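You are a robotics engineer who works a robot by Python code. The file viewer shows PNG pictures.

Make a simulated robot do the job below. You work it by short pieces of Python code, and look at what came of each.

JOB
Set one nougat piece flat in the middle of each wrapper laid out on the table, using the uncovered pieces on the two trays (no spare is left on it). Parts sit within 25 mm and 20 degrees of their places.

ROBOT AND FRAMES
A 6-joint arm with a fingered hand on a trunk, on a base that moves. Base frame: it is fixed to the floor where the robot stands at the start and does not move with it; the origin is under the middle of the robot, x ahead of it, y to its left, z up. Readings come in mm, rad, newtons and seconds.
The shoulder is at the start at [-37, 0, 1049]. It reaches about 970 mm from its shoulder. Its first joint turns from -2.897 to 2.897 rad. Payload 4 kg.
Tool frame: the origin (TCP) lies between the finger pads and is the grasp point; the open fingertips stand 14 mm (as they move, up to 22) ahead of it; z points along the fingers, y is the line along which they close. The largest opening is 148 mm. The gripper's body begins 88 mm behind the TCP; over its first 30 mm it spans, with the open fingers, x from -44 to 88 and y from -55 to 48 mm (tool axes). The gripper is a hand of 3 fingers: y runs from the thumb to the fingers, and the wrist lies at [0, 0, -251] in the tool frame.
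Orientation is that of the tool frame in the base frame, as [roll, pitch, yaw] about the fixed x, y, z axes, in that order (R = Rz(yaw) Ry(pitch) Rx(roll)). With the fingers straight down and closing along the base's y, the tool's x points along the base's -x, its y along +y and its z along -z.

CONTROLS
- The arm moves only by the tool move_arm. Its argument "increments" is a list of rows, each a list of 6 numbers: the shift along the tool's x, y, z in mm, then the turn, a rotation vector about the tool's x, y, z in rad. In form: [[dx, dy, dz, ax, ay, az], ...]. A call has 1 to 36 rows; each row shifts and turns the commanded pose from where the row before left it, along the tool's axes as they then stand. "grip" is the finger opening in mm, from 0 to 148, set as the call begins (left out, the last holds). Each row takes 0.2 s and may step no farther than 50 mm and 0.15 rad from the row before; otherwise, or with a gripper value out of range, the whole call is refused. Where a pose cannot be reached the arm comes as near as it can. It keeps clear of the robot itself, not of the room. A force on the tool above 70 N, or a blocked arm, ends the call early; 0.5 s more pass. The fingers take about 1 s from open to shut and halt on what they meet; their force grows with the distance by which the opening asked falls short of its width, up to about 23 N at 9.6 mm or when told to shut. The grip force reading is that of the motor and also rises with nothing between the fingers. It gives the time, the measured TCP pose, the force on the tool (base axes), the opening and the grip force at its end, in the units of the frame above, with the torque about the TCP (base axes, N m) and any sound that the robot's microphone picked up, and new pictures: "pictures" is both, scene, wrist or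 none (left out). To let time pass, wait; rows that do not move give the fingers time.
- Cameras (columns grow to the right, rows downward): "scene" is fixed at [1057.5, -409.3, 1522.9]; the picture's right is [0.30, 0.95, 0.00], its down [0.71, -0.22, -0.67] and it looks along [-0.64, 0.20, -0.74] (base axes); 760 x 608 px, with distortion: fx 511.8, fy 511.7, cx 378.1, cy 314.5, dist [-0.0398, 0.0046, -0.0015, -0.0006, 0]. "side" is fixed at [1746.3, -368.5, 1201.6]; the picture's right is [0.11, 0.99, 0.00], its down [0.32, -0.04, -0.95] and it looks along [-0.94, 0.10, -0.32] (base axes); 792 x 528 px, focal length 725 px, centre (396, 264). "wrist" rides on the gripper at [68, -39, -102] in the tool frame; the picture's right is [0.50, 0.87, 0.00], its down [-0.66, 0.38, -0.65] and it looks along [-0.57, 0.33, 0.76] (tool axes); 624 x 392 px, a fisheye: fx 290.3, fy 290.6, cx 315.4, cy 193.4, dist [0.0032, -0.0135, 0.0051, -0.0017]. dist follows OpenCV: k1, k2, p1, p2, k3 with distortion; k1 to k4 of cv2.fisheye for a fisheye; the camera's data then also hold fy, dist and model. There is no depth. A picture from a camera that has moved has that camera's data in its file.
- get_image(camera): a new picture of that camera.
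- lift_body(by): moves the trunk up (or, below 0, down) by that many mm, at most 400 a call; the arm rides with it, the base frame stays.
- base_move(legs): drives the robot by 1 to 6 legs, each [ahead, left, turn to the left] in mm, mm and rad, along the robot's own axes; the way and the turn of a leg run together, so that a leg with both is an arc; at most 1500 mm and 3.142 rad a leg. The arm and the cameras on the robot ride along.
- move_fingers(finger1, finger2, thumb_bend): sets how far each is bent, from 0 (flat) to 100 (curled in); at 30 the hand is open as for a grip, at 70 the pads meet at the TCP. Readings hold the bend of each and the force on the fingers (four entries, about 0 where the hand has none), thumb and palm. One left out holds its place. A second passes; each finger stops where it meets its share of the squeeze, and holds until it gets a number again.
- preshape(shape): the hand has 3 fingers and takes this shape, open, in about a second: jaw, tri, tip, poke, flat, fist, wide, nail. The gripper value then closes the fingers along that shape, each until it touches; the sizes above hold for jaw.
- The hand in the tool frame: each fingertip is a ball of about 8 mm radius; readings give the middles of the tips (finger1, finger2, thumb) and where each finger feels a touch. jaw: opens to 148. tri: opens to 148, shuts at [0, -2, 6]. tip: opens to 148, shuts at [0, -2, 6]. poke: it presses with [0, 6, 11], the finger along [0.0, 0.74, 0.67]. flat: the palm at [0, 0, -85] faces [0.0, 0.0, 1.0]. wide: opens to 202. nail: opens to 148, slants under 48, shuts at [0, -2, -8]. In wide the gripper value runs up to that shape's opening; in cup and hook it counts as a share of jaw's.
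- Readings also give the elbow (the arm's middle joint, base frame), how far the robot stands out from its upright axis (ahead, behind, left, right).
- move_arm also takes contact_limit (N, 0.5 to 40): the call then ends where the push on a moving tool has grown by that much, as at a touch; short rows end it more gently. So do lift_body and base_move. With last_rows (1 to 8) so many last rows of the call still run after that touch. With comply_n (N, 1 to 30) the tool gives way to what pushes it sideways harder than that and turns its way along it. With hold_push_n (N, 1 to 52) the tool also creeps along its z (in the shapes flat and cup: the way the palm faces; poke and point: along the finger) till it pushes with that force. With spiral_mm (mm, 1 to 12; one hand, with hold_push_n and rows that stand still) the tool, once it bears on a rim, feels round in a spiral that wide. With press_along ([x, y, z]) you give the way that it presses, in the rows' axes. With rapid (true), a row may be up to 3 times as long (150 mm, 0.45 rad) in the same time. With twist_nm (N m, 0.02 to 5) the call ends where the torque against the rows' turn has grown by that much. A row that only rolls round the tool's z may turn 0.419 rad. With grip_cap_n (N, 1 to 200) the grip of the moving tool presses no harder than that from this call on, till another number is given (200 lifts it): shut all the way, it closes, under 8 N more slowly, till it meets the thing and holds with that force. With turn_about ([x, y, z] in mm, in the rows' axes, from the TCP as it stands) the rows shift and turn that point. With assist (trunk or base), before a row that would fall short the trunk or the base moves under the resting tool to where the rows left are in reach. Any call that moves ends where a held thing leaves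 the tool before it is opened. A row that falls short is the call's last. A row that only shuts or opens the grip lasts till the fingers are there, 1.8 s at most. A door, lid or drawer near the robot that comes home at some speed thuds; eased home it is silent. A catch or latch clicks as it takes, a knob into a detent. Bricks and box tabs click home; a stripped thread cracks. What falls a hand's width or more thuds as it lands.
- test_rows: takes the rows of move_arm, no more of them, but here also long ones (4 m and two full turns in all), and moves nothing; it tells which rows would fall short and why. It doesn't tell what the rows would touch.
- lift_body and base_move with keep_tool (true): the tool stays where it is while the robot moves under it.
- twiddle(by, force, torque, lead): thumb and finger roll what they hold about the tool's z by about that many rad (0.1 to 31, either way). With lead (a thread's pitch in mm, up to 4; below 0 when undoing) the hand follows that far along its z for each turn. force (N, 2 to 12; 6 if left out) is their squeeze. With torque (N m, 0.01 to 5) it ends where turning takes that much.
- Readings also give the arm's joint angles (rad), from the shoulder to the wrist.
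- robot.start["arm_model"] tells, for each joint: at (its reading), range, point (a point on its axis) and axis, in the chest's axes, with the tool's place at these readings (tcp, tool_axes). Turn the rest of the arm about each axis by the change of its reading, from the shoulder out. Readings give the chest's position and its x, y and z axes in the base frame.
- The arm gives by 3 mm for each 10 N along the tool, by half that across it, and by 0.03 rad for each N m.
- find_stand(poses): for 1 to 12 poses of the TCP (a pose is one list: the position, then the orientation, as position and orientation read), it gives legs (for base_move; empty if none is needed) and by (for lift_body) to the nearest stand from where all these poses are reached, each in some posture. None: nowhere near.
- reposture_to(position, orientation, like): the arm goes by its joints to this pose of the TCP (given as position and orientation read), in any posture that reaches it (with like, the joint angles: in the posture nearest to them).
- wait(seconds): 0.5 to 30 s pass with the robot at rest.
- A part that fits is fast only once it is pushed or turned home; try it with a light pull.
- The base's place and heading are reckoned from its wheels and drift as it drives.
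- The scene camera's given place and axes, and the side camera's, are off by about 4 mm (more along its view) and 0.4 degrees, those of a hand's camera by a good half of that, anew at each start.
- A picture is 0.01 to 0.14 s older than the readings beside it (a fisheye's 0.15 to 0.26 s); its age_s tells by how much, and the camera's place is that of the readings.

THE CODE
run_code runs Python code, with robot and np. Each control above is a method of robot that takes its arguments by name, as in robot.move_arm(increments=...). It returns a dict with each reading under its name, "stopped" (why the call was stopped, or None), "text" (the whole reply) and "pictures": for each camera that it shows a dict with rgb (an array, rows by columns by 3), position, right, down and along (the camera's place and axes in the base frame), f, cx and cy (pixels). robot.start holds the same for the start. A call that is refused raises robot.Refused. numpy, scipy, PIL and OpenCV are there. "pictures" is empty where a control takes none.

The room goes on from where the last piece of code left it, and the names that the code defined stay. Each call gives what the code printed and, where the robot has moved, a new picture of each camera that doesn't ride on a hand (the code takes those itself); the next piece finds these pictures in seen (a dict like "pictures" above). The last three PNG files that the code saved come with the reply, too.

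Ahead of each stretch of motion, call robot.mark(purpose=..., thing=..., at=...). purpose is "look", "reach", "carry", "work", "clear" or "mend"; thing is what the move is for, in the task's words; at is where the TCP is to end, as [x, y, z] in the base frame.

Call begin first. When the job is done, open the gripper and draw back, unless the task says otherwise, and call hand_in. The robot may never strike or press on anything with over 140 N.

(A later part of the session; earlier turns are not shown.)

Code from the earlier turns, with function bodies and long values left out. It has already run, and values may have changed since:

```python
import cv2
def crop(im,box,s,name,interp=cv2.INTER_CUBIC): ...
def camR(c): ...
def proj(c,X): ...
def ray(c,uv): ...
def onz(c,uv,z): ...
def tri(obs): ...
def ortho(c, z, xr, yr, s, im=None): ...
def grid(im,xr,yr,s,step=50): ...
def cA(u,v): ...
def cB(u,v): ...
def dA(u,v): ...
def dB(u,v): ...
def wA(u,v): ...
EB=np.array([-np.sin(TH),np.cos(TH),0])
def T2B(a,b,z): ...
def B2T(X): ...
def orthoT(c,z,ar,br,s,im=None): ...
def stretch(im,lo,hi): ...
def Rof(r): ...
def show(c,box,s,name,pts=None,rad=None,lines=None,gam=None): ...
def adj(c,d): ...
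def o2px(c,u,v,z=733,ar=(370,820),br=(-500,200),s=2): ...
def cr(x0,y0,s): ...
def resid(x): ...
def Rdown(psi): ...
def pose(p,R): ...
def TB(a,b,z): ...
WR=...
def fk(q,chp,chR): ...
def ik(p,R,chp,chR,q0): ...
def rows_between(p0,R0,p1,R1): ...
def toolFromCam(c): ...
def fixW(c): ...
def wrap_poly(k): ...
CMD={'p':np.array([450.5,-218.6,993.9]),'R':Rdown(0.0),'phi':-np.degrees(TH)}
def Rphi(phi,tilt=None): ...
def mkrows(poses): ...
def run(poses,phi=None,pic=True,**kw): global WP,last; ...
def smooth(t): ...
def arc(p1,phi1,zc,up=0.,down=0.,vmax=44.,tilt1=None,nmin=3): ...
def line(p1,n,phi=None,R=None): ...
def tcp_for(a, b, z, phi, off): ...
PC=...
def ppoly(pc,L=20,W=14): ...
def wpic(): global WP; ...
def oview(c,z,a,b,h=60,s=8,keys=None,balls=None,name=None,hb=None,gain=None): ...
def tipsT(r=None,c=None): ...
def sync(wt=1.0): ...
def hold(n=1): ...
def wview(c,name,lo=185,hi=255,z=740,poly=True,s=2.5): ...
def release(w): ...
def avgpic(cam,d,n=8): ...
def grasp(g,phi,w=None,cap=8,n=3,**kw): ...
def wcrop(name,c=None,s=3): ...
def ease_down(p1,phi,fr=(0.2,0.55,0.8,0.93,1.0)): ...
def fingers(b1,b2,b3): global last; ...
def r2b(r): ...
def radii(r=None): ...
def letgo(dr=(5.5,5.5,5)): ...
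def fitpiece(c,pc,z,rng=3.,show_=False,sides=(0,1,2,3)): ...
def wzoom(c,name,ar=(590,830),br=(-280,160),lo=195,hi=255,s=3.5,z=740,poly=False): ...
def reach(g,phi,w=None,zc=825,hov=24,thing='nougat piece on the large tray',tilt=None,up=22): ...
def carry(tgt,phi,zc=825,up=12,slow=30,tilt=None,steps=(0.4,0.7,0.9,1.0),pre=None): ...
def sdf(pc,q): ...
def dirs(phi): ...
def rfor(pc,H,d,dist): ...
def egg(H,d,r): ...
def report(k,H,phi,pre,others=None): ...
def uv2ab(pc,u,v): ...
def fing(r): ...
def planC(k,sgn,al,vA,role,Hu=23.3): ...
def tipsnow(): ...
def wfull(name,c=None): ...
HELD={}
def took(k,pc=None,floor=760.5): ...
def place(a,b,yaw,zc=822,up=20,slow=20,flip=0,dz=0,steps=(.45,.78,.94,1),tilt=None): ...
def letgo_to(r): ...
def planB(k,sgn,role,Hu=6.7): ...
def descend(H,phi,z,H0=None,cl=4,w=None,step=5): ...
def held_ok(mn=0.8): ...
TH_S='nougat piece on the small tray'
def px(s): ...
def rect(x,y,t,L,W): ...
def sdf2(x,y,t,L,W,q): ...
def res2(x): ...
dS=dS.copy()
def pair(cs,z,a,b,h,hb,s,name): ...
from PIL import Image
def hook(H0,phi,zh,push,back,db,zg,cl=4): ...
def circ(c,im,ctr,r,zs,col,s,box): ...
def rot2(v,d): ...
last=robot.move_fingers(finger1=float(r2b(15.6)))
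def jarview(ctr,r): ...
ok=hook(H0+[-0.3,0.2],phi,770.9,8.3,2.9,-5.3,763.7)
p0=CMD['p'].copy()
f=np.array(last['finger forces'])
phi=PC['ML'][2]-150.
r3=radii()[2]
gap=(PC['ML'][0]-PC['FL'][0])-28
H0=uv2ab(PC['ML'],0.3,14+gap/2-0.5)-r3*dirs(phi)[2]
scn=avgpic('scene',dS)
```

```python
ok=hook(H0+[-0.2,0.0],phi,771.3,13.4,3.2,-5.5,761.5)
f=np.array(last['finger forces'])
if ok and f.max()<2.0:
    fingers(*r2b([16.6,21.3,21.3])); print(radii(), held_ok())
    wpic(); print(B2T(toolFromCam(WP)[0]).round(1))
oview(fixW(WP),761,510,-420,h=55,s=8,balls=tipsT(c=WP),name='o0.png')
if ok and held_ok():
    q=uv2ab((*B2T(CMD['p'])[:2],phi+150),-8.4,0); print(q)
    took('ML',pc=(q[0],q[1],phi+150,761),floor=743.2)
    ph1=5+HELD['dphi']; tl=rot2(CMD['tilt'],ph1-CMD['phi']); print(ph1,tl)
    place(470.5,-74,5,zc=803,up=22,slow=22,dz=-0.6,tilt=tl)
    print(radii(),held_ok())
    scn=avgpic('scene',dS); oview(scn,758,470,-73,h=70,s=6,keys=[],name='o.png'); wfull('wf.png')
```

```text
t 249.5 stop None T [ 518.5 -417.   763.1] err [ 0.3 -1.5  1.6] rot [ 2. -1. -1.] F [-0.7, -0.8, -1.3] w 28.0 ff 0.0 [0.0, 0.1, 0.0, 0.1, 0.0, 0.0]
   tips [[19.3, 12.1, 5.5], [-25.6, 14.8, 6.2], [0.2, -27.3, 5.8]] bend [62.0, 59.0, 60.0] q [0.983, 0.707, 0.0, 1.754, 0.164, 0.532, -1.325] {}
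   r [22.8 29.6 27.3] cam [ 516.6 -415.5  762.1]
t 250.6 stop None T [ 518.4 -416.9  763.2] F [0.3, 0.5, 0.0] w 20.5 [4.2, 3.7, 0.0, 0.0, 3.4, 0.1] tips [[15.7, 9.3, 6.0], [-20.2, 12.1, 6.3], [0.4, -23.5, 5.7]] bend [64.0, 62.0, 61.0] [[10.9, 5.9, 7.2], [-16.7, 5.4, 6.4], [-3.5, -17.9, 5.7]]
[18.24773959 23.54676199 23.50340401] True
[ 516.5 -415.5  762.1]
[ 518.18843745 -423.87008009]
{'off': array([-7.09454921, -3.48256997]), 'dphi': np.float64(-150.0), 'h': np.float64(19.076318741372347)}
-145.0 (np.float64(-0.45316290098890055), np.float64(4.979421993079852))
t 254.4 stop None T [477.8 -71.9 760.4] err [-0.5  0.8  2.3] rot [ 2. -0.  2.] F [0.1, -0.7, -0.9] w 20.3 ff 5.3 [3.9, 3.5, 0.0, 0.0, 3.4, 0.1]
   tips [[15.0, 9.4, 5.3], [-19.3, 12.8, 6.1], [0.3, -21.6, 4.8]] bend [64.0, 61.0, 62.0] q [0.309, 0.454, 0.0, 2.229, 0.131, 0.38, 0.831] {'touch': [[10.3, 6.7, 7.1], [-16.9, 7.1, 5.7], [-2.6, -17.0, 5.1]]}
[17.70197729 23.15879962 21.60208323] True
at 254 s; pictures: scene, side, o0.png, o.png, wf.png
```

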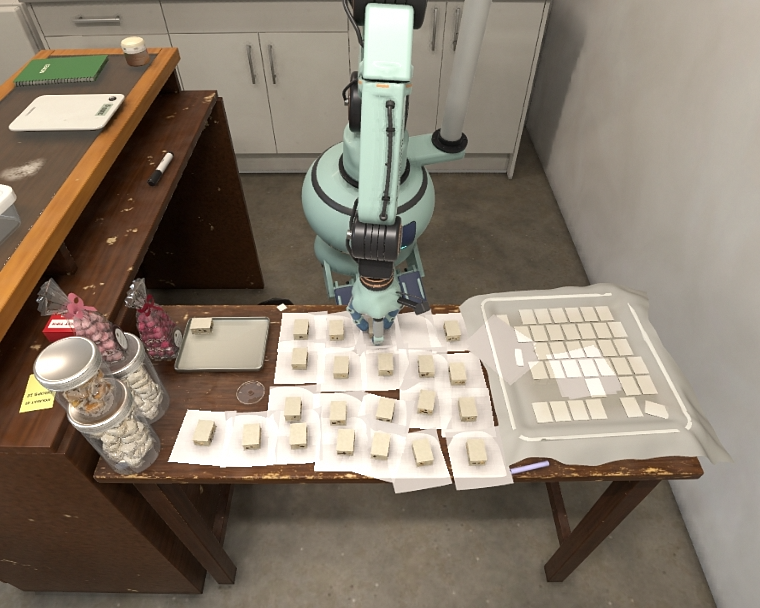

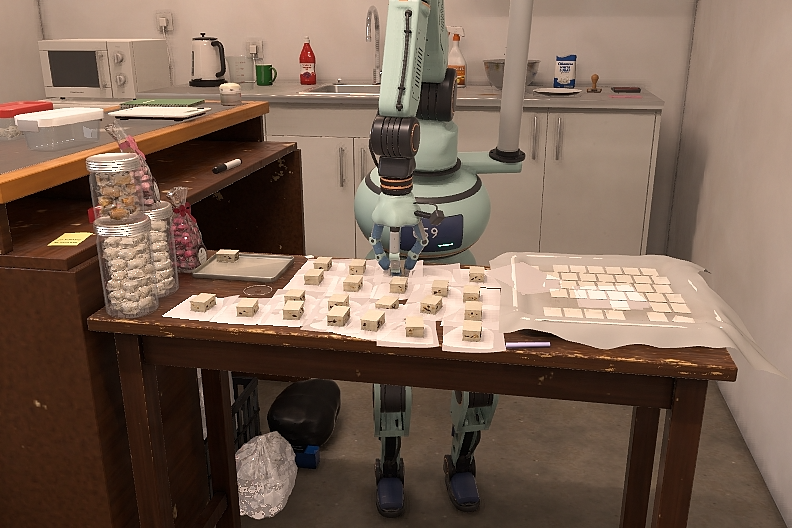

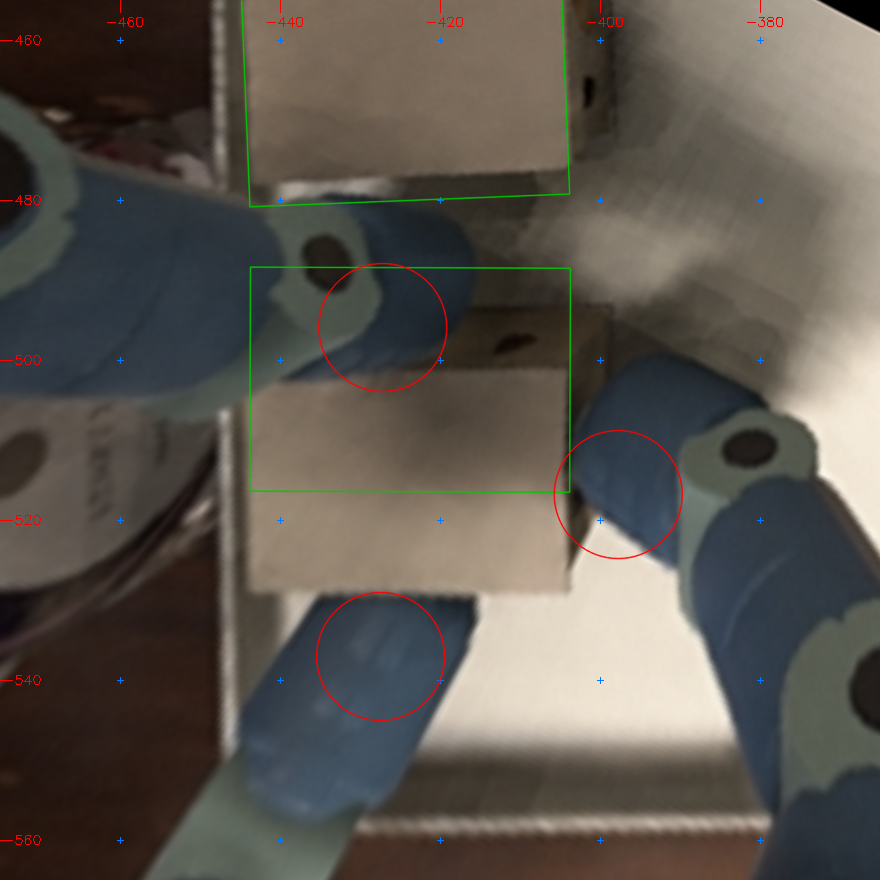

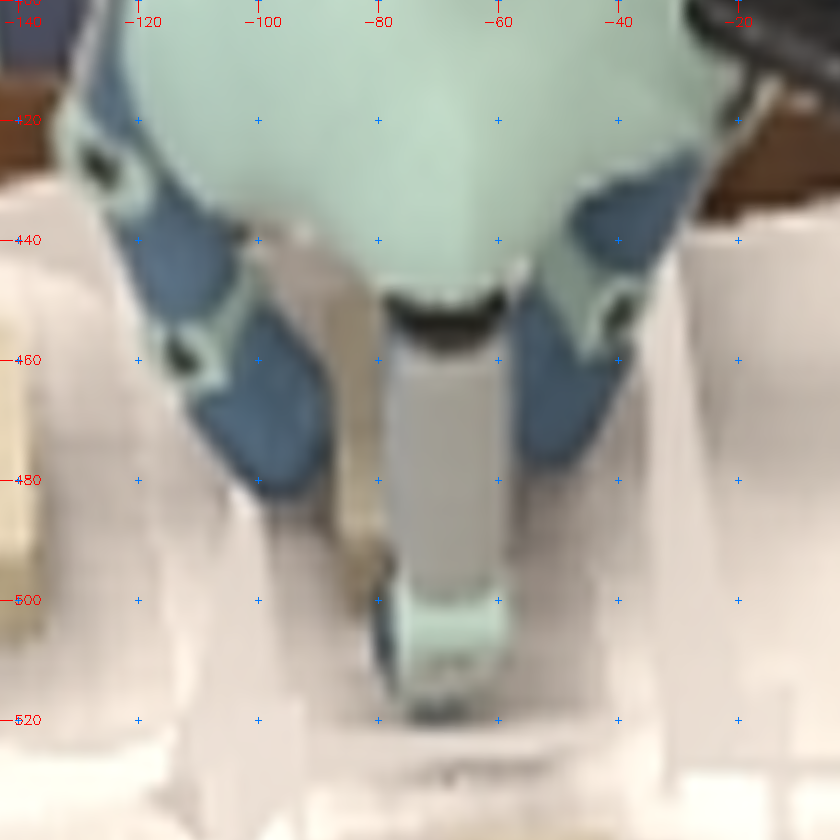

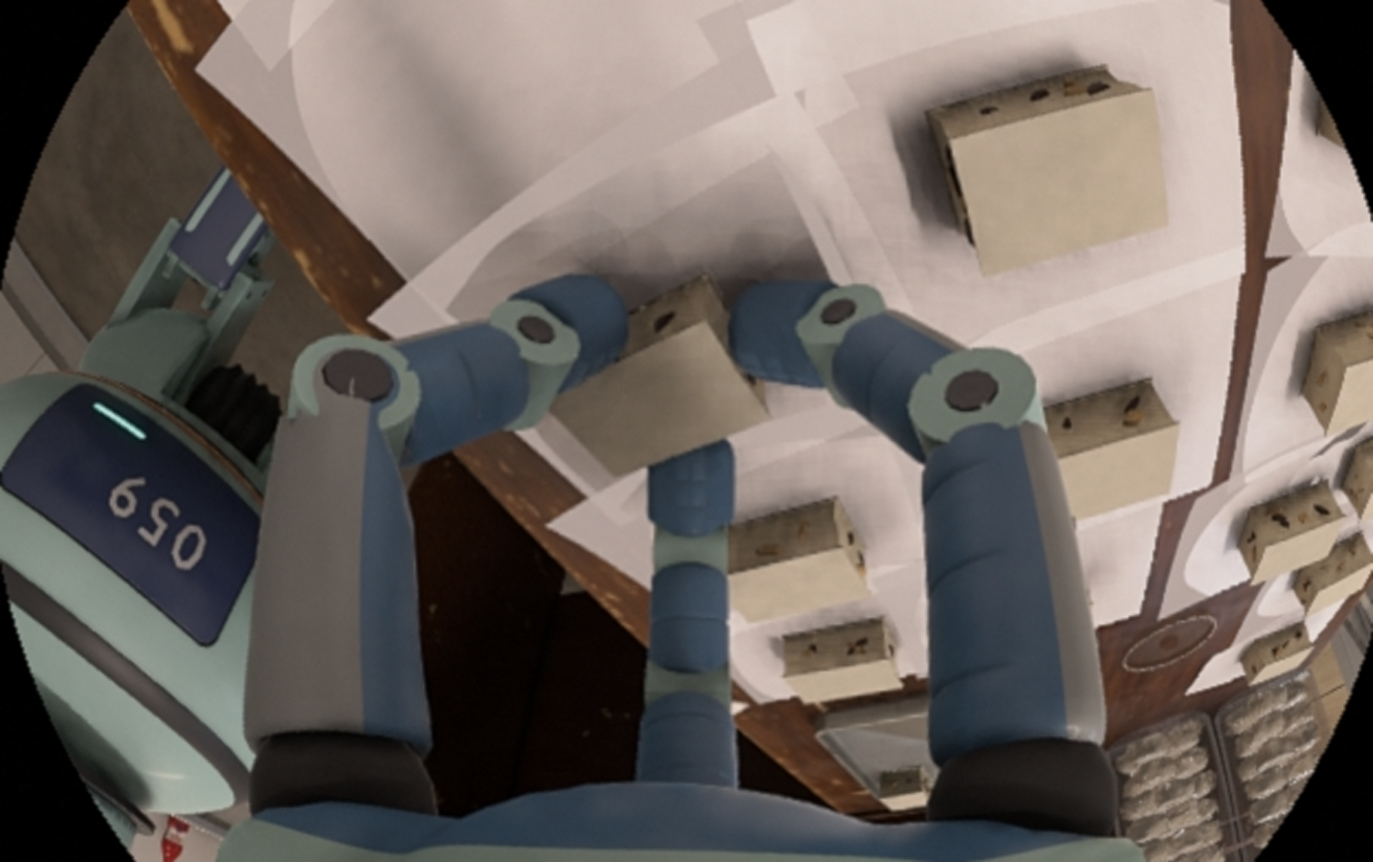

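```python
for k in PC:
    f_=fitpiece(scn,PC[k],761,rng=3.8); print(k,PC[k],f_); PC[k]=f_
letgo_to([22.3,27.0,25.8]); print(radii())
phi=PC['FL'][2]-150.; r3=radii()[2]
H0=uv2ab(PC['FL'],0.3,14+8+2.6)-r3*dirs(phi)[2]; print(H0,phi)
reach(TB(*H0,767.5),phi,zc=804,up=24,hov=16,thing=TH_S,tilt=(-5,0))
print(radii(),B2T(toolFromCam(WP)[0]).round(1))
oview(fixW(WP),761,475,-420,h=60,s=7,balls=tipsT(c=WP),name='o.png')
scn=avgpic('scene',dS); wview(scn,'w.png',lo=150); wfull('wf.png')
```

```text
FL (np.float64(466.0), np.float64(-424.4), np.float64(92.3), 761) (np.float64(464.2), np.float64(-424.4), np.float64(92.8), 761)
t 255.3 stop None T [477.8 -72.  760.6] F [-0.1, 0.0, 0.8] w 28.7 [0.1, 0.1, 0.1, 0.1, 0.0, 0.0] tips [[20.4, 11.8, 5.5], [-25.4, 14.5, 6.1], [-0.2, -26.5, 5.4]] bend [62.0, 59.0, 59.0] None
[23.56692598 29.24739305 26.50075471]
[ 461.89036346 -410.94638609] -57.2
t 258.8 stop None T [ 461.6 -409.5  786. ] err [-0.3  1.4  2.5] rot [ 5. -6.  3.] F [0.2, 0.2, 0.1] w 28.5 ff 0.1 [0.0, 0.0, 0.1, 0.0, 0.0, 0.1]
   tips [[20.4, 11.8, 5.5], [-25.4, 14.5, 6.1], [0.1, -26.8, 6.4]] bend [62.0, 59.0, 59.0] q [1.054, 0.595, 0.0, 1.929, 0.211, 0.48, -1.499] {}
[23.56692598 29.24739305 26.80018657] [ 461.6 -410.6  784.8]
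at 259 s; pictures: scene, side, o.png, w.png, wf.png
```

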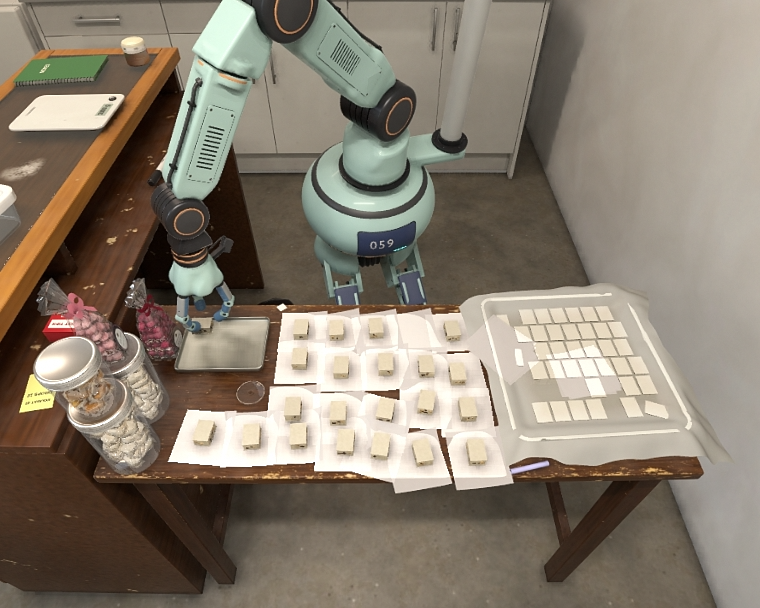

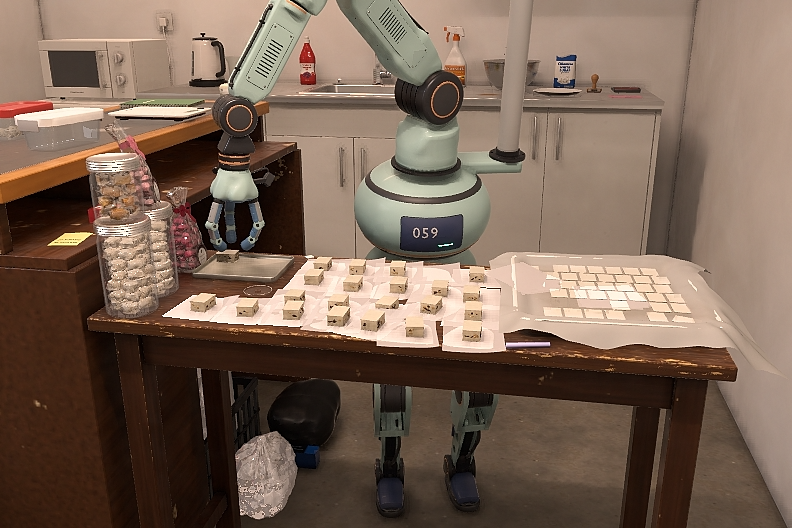

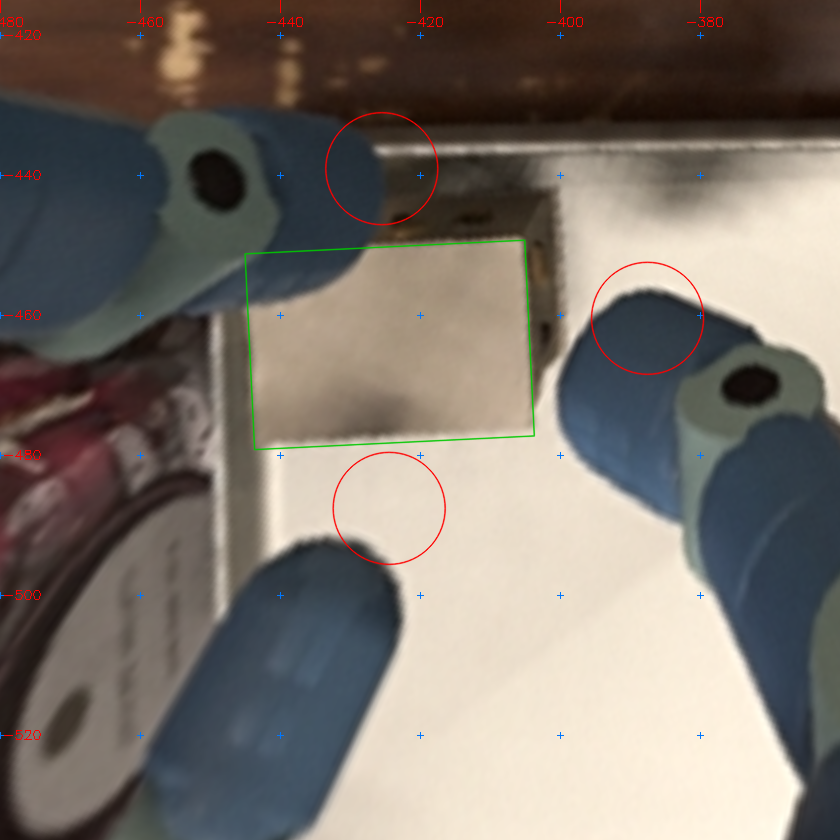

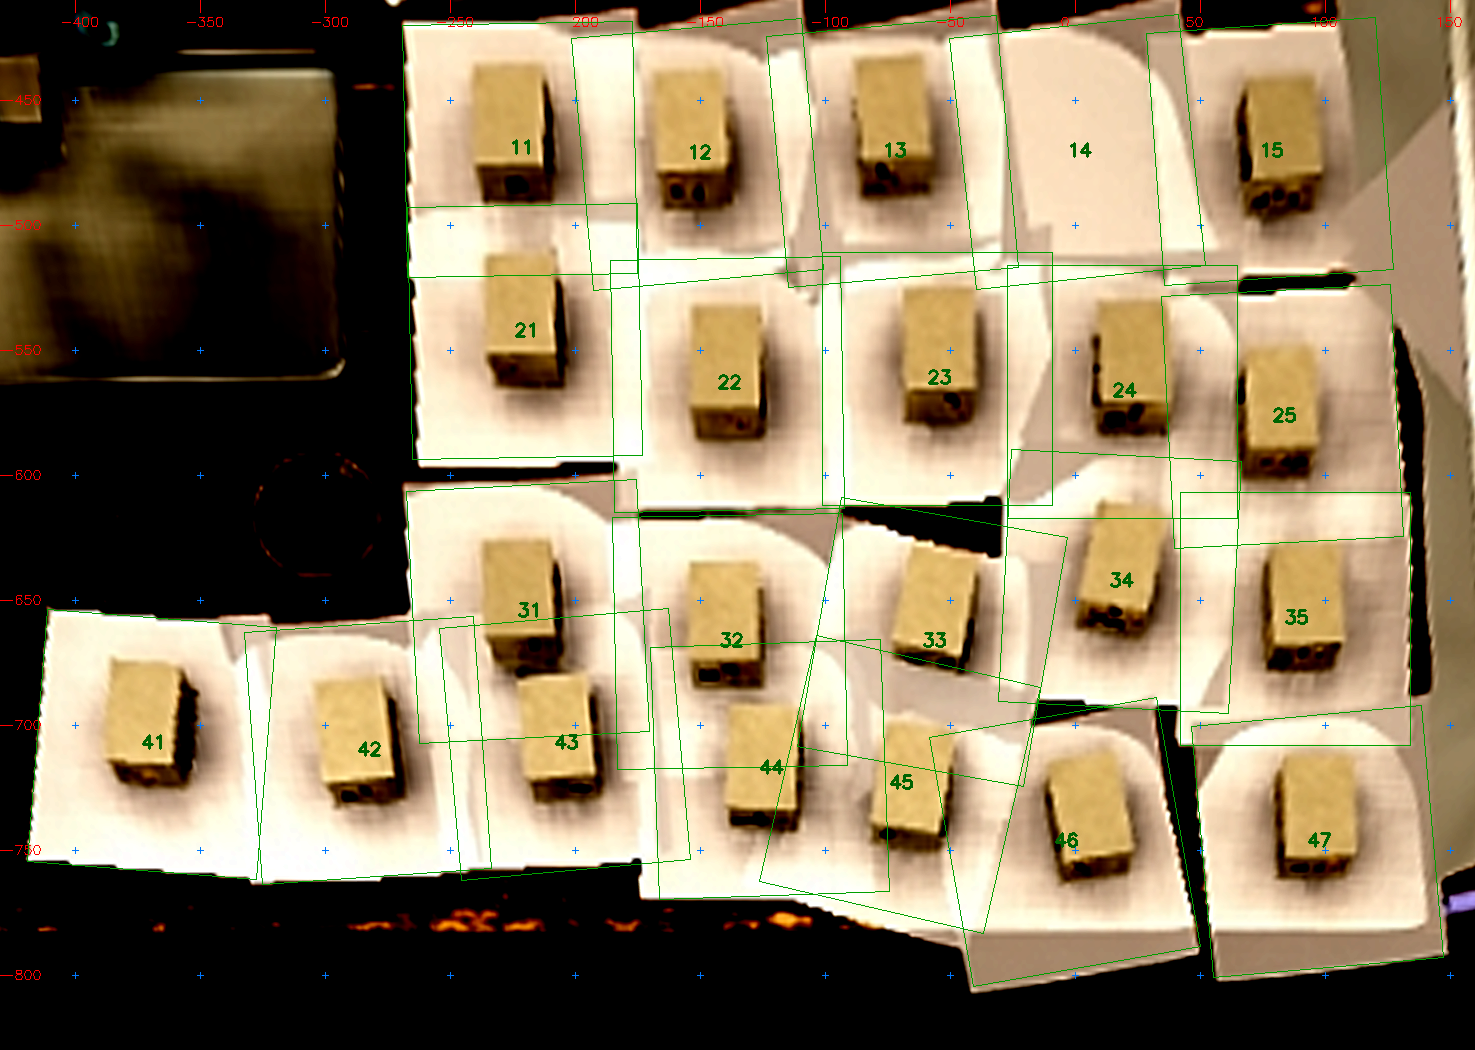

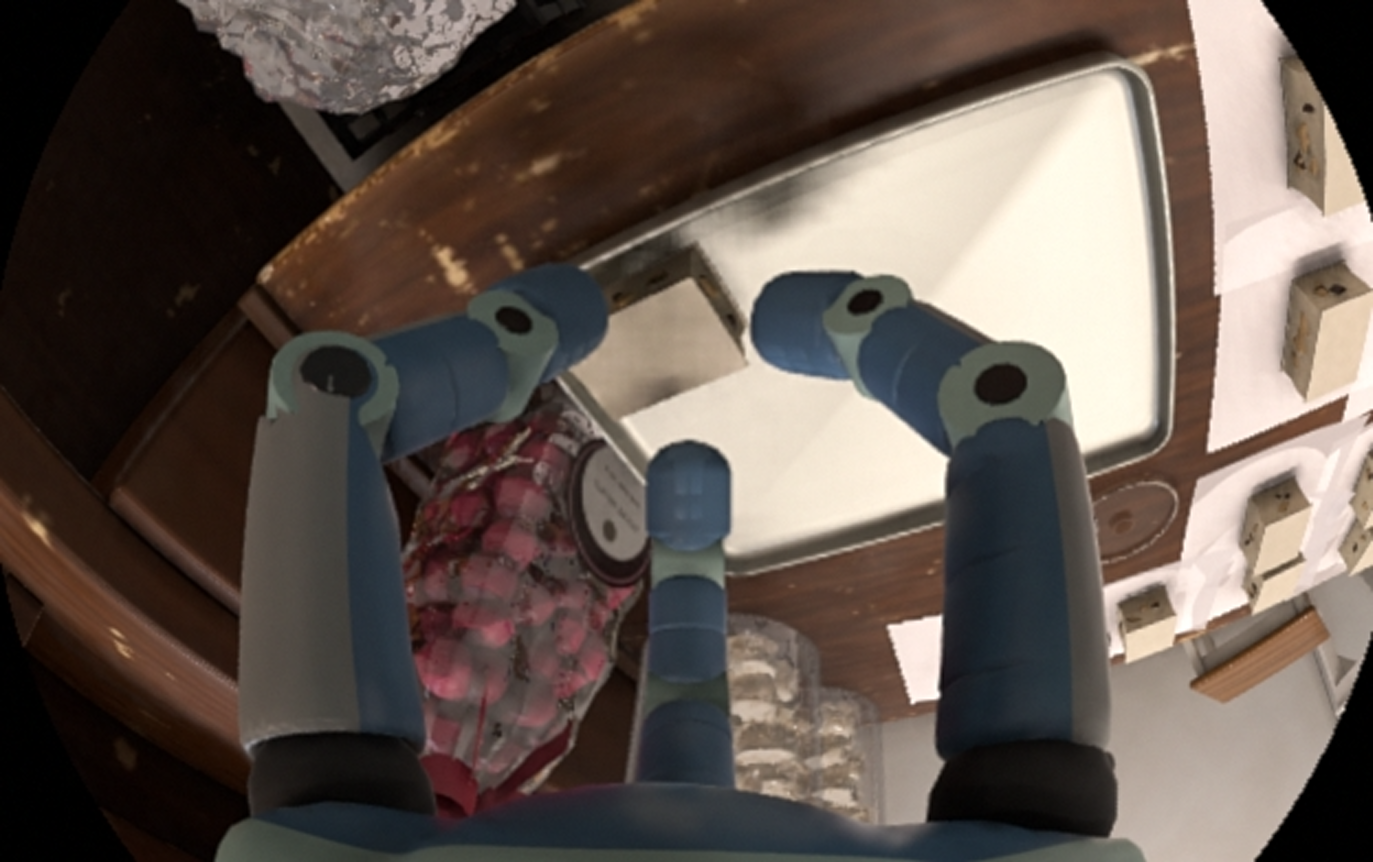

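```python
ok=hook(H0+[0.6,0.8],phi,767.6,14.8,1.8,-5.8,761.5)
f=np.array(last['finger forces'])
if ok and f.max()<2.0:
    fingers(*r2b([16.6,21.3,21.3])); print(radii(), held_ok())
    wpic(); print(B2T(toolFromCam(WP)[0]).round(1))
oview(fixW(WP),761,478,-420,h=55,s=8,balls=tipsT(c=WP),name='o0.png')
if ok and held_ok():
    q=uv2ab((*B2T(CMD['p'])[:2],phi+150),-8.4,0); print(q)
    took('FL',pc=(q[0],q[1],phi+150,761),floor=743.2)
    ph1=6+HELD['dphi']; tl=rot2(CMD['tilt'],ph1-CMD['phi']); print(ph1,tl)
    place(473,0.5,6,zc=803,up=22,slow=22,dz=-0.9,tilt=tl)
    print(radii(),held_ok())
    scn=avgpic('scene',dS); oview(scn,758,470,1,h=70,s=6,keys=[],name='o.png'); wfull('wf.png')
```

```text
t 261.8 stop None T [ 474.3 -414.9  762. ] err [-1.2  1.1  0.5] rot [ 5. -6.  1.] F [1.1, 0.1, 0.6] w 28.5 ff 0.1 [0.0, 0.0, 0.1, 0.0, 0.0, 0.1]
   tips [[20.4, 11.8, 5.5], [-25.4, 14.5, 6.1], [0.1, -26.8, 6.4]] bend [62.0, 59.0, 59.0] q [1.037, 0.663, 0.0, 1.878, 0.215, 0.459, -1.484] {}
   r [23.6 29.2 26.8] cam [ 473.8 -416.1  760.6]
t 263.0 stop None T [ 474.5 -414.8  762.1] F [0.1, -0.8, -0.7] w 20.0 [2.8, 4.2, 0.1, 0.0, 3.8, 0.1] tips [[15.2, 9.5, 6.0], [-19.6, 12.0, 5.6], [0.3, -23.4, 5.7]] bend [65.0, 61.0, 63.0] [[9.4, 6.4, 6.7], [-17.1, 7.0, 5.2], [-2.8, -17.3, 6.0]]
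[17.92456415 22.98173188 23.401923  ] True
[ 473.9 -416.1  760.8]
[ 475.90070153 -424.33635765]
{'off': array([-7.99378343, -3.65239225]), 'dphi': np.float64(-150.0), 'h': np.float64(18.255922335769128)}
-144.0 (np.float64(-0.2791075249658197), np.float64(4.992203820909905))
t 266.8 stop None T [481.7   3.4 759.7] err [0.1 1.2 2.7] rot [ 2. -1.  4.] F [0.4, 0.7, 0.7] w 20.1 ff 5.3 [2.5, 4.1, 0.0, 0.0, 3.8, 0.0]
   tips [[15.2, 9.5, 6.0], [-19.6, 12.0, 5.6], [0.3, -23.4, 5.7]] bend [65.0, 62.0, 62.0] q [0.122, 0.459, 0.0, 2.196, 0.089, 0.394, 1.038] {'touch': [[10.3, 5.6, 6.6], [-17.0, 6.6, 6.2], [-2.7, -18.0, 5.9]]}
[17.92456415 22.98173188 23.401923  ] True
at 267 s; pictures: scene, side, o0.png, o.png, wf.png
```

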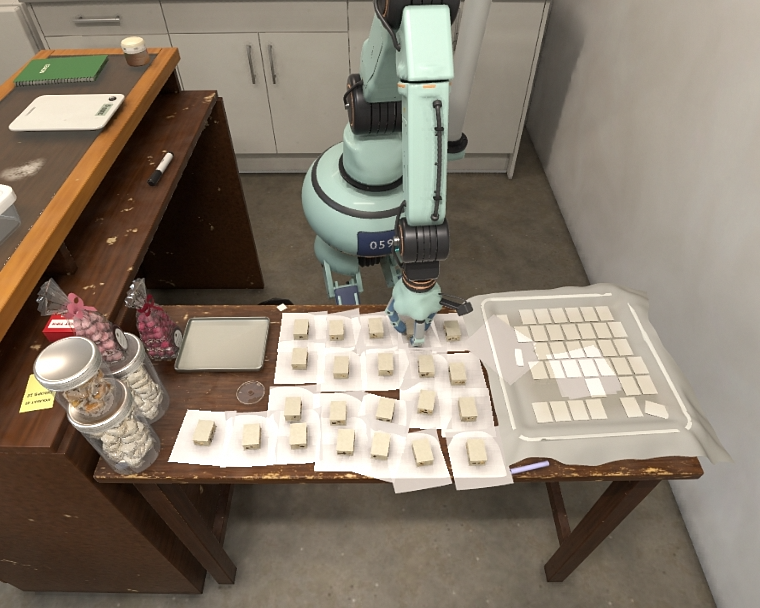

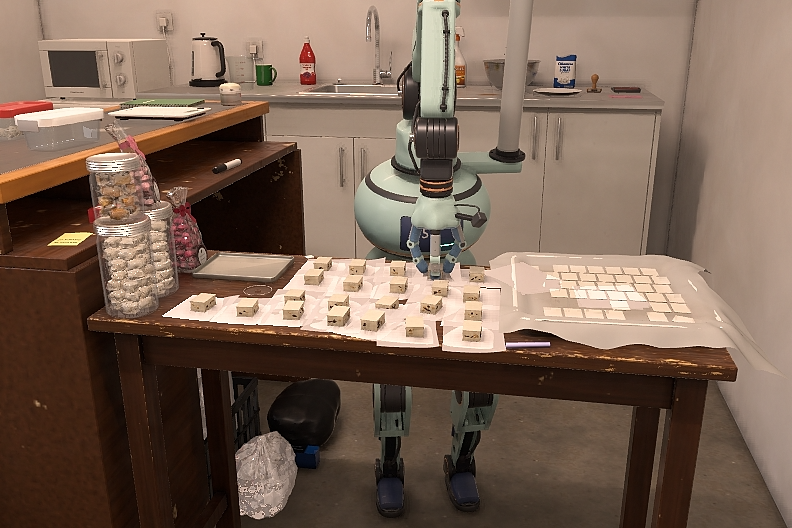

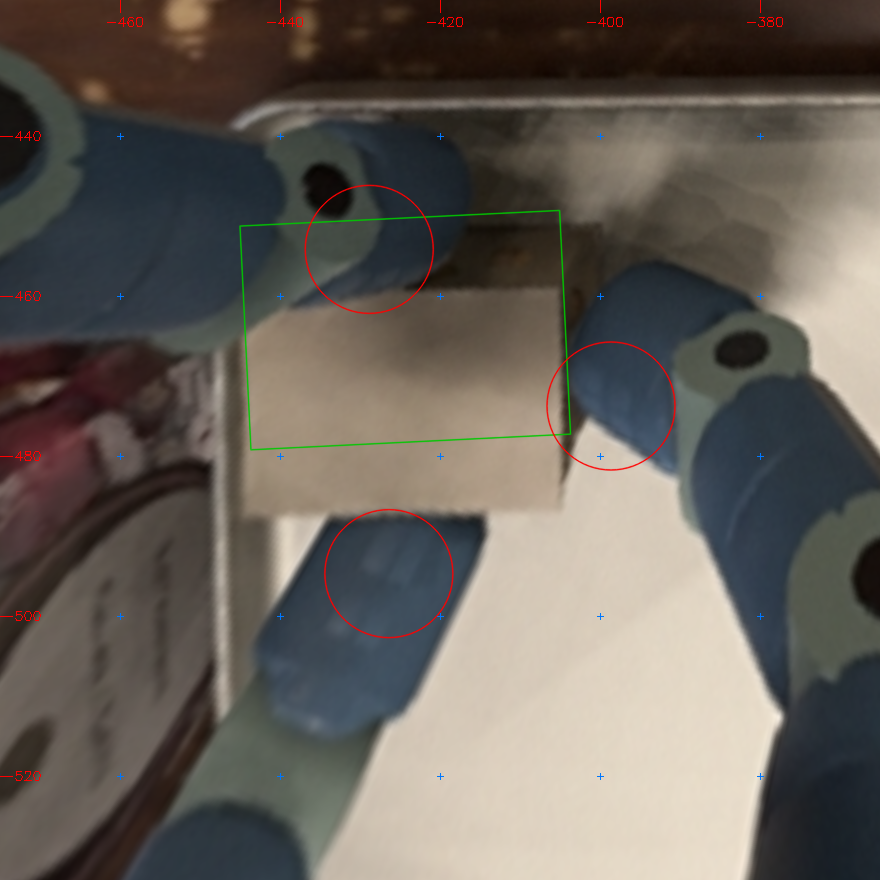

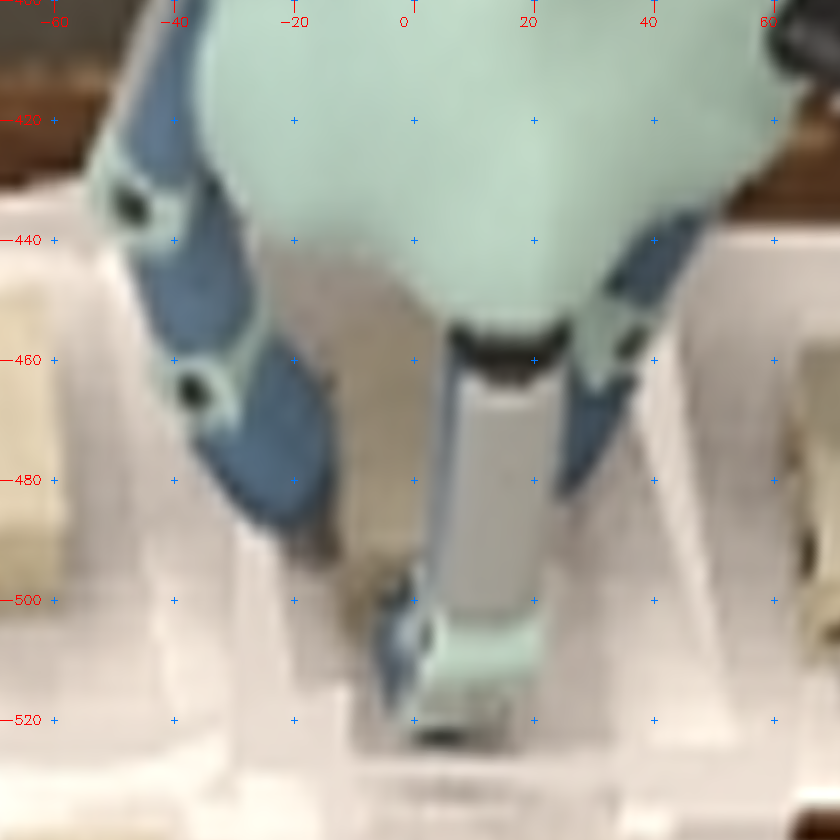

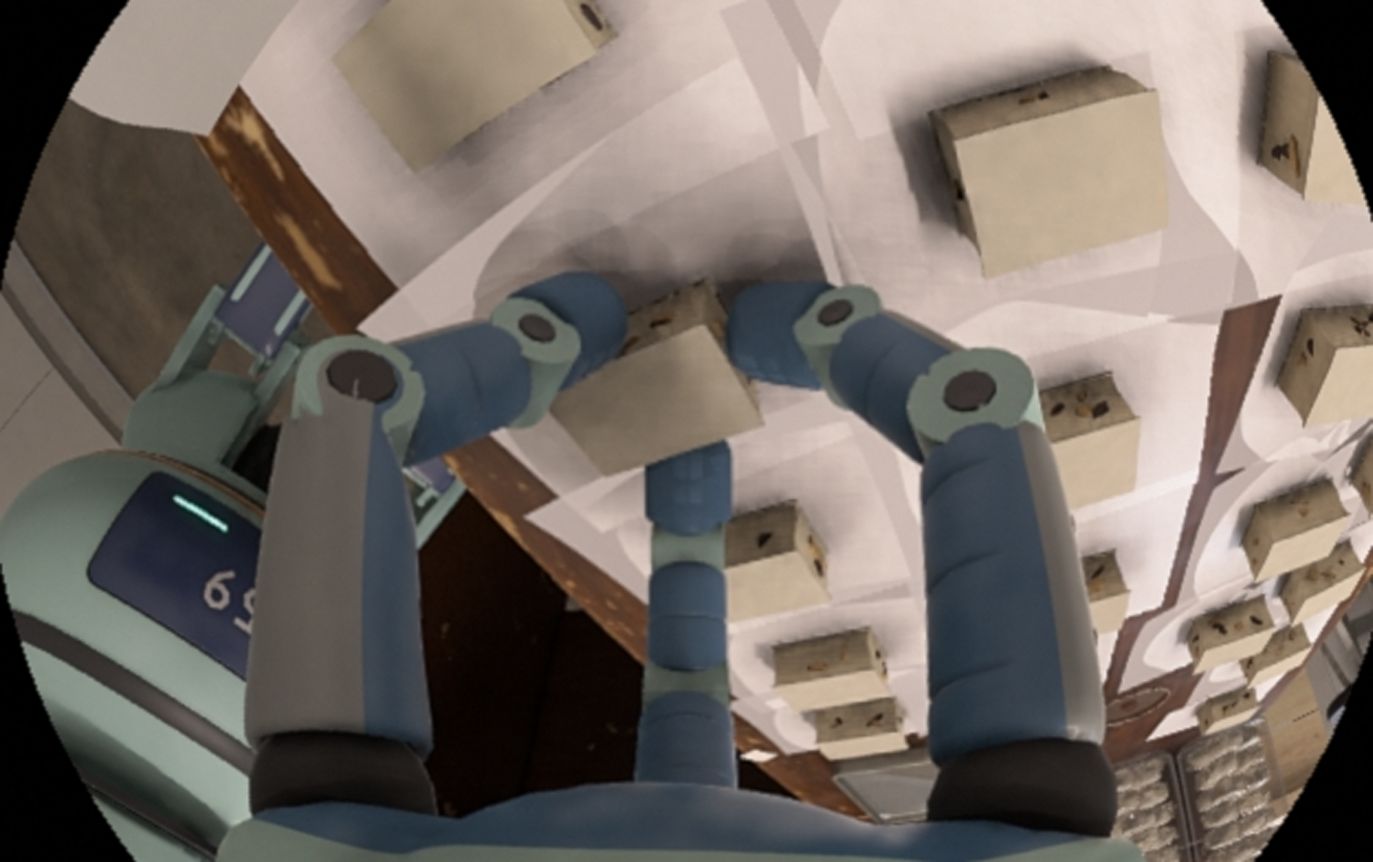

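```python
scn=avgpic('scene',dS)
res={}
for k in sorted(WR):
    if k=='14': continue
    a_,b_,t_=WR[k]
    f_=fitpiece(scn,(a_,b_,t_,758),758,rng=9)
    res[k]=f_; print(k,np.round(WR[k],1),np.round(f_[:3],1),'d %.1f  dyaw %.1f'%(np.hypot(f_[0]-a_,f_[1]-b_),f_[2]-t_))
ar=(410,830); br=(-430,160); s=2.5
im=grid(stretch(orthoT(scn,758,ar,br,s),100,255),ar,br,s,50)
for k,f_ in res.items():
    q=ppoly(f_); cv2.polylines(im,[np.c_[(q[:,1]-br[0])*s,(q[:,0]-ar[0])*s].round().astype(np.int32)],False,(255,0,0),1)
Image.fromarray(im).save('o.png')
c0=dict(scn); c0['rgb']=robot.start['pictures']['scene']['rgb']
wview(c0,'w0.png',lo=150); wview(scn,'w.png',lo=150)
```

```text
11 [ 469.5 -222.2    1. ] [ 471.3 -223.2    0.5] d 2.1  dyaw -0.5
12 [ 471.5 -151.2    5. ] [ 473.4 -152.4    2.5] d 2.2  dyaw -2.5
13 [470.5 -73.2   5. ] [469.  -72.9   6.5] d 1.5  dyaw 1.5
15 [470.5  77.8   4. ] [475.4  79.6   5.5] d 5.2  dyaw 1.5
21 [ 542.5 -220.2    1. ] [ 545.  -218.7    0. ] d 2.9  dyaw -1.0
22 [ 563.5 -139.2    1. ] [ 566.  -138.4   -1.5] d 2.6  dyaw -2.5
23 [561.5 -55.2   0. ] [ 5.59e+02 -5.48e+01 -5.00e-01] d 2.5  dyaw -0.5
24 [566.5  18.8   0. ] [563.8  21.5   0. ] d 3.8  dyaw 0.0
25 [576.5  82.8   3. ] [582.   78.8   1. ] d 6.8  dyaw -2.0
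31 [ 654.5 -219.     3. ] [ 656.  -219.3    1. ] d 1.5  dyaw -2.0
32 [ 666.5 -138.2    1. ] [ 6.653e+02 -1.392e+02  5.000e-01] d 1.6  dyaw -0.5
33 [666.5 -57.2 -10. ] [659.8 -56.  -11.5] d 6.8  dyaw -1.5
34 [642.5  17.8  -3. ] [644.3  17.  -10.5] d 2.0  dyaw -7.5
35 [657.5  87.8   0. ] [658.6  88.8   3.5] d 1.5  dyaw 3.5
41 [ 707.5 -369.5   -4.5] [ 705.  -366.5   -5. ] d 3.9  dyaw -0.5
42 [ 710 -283    4] [ 711.8 -283.4    5.5] d 1.8  dyaw 1.5
43 [ 707.5 -204.2    5. ] [ 710.2 -204.6    4.5] d 2.7  dyaw -0.5
44 [ 717.5 -122.2    2. ] [ 722.4 -124.2   -2. ] d 5.3  dyaw -4.0
45 [723.5 -70.2 -13. ] [731.  -65.2  -8.5] d 9.0  dyaw 4.5
46 [746.5  -4.2  10. ] [742.    4.4  10. ] d 9.7  dyaw 0.0
47 [746.5  96.8   5. ] [741.7  93.8   2. ] d 5.7  dyaw -3.0
at 267 s; pictures: o.png, w0.png, w.png
```

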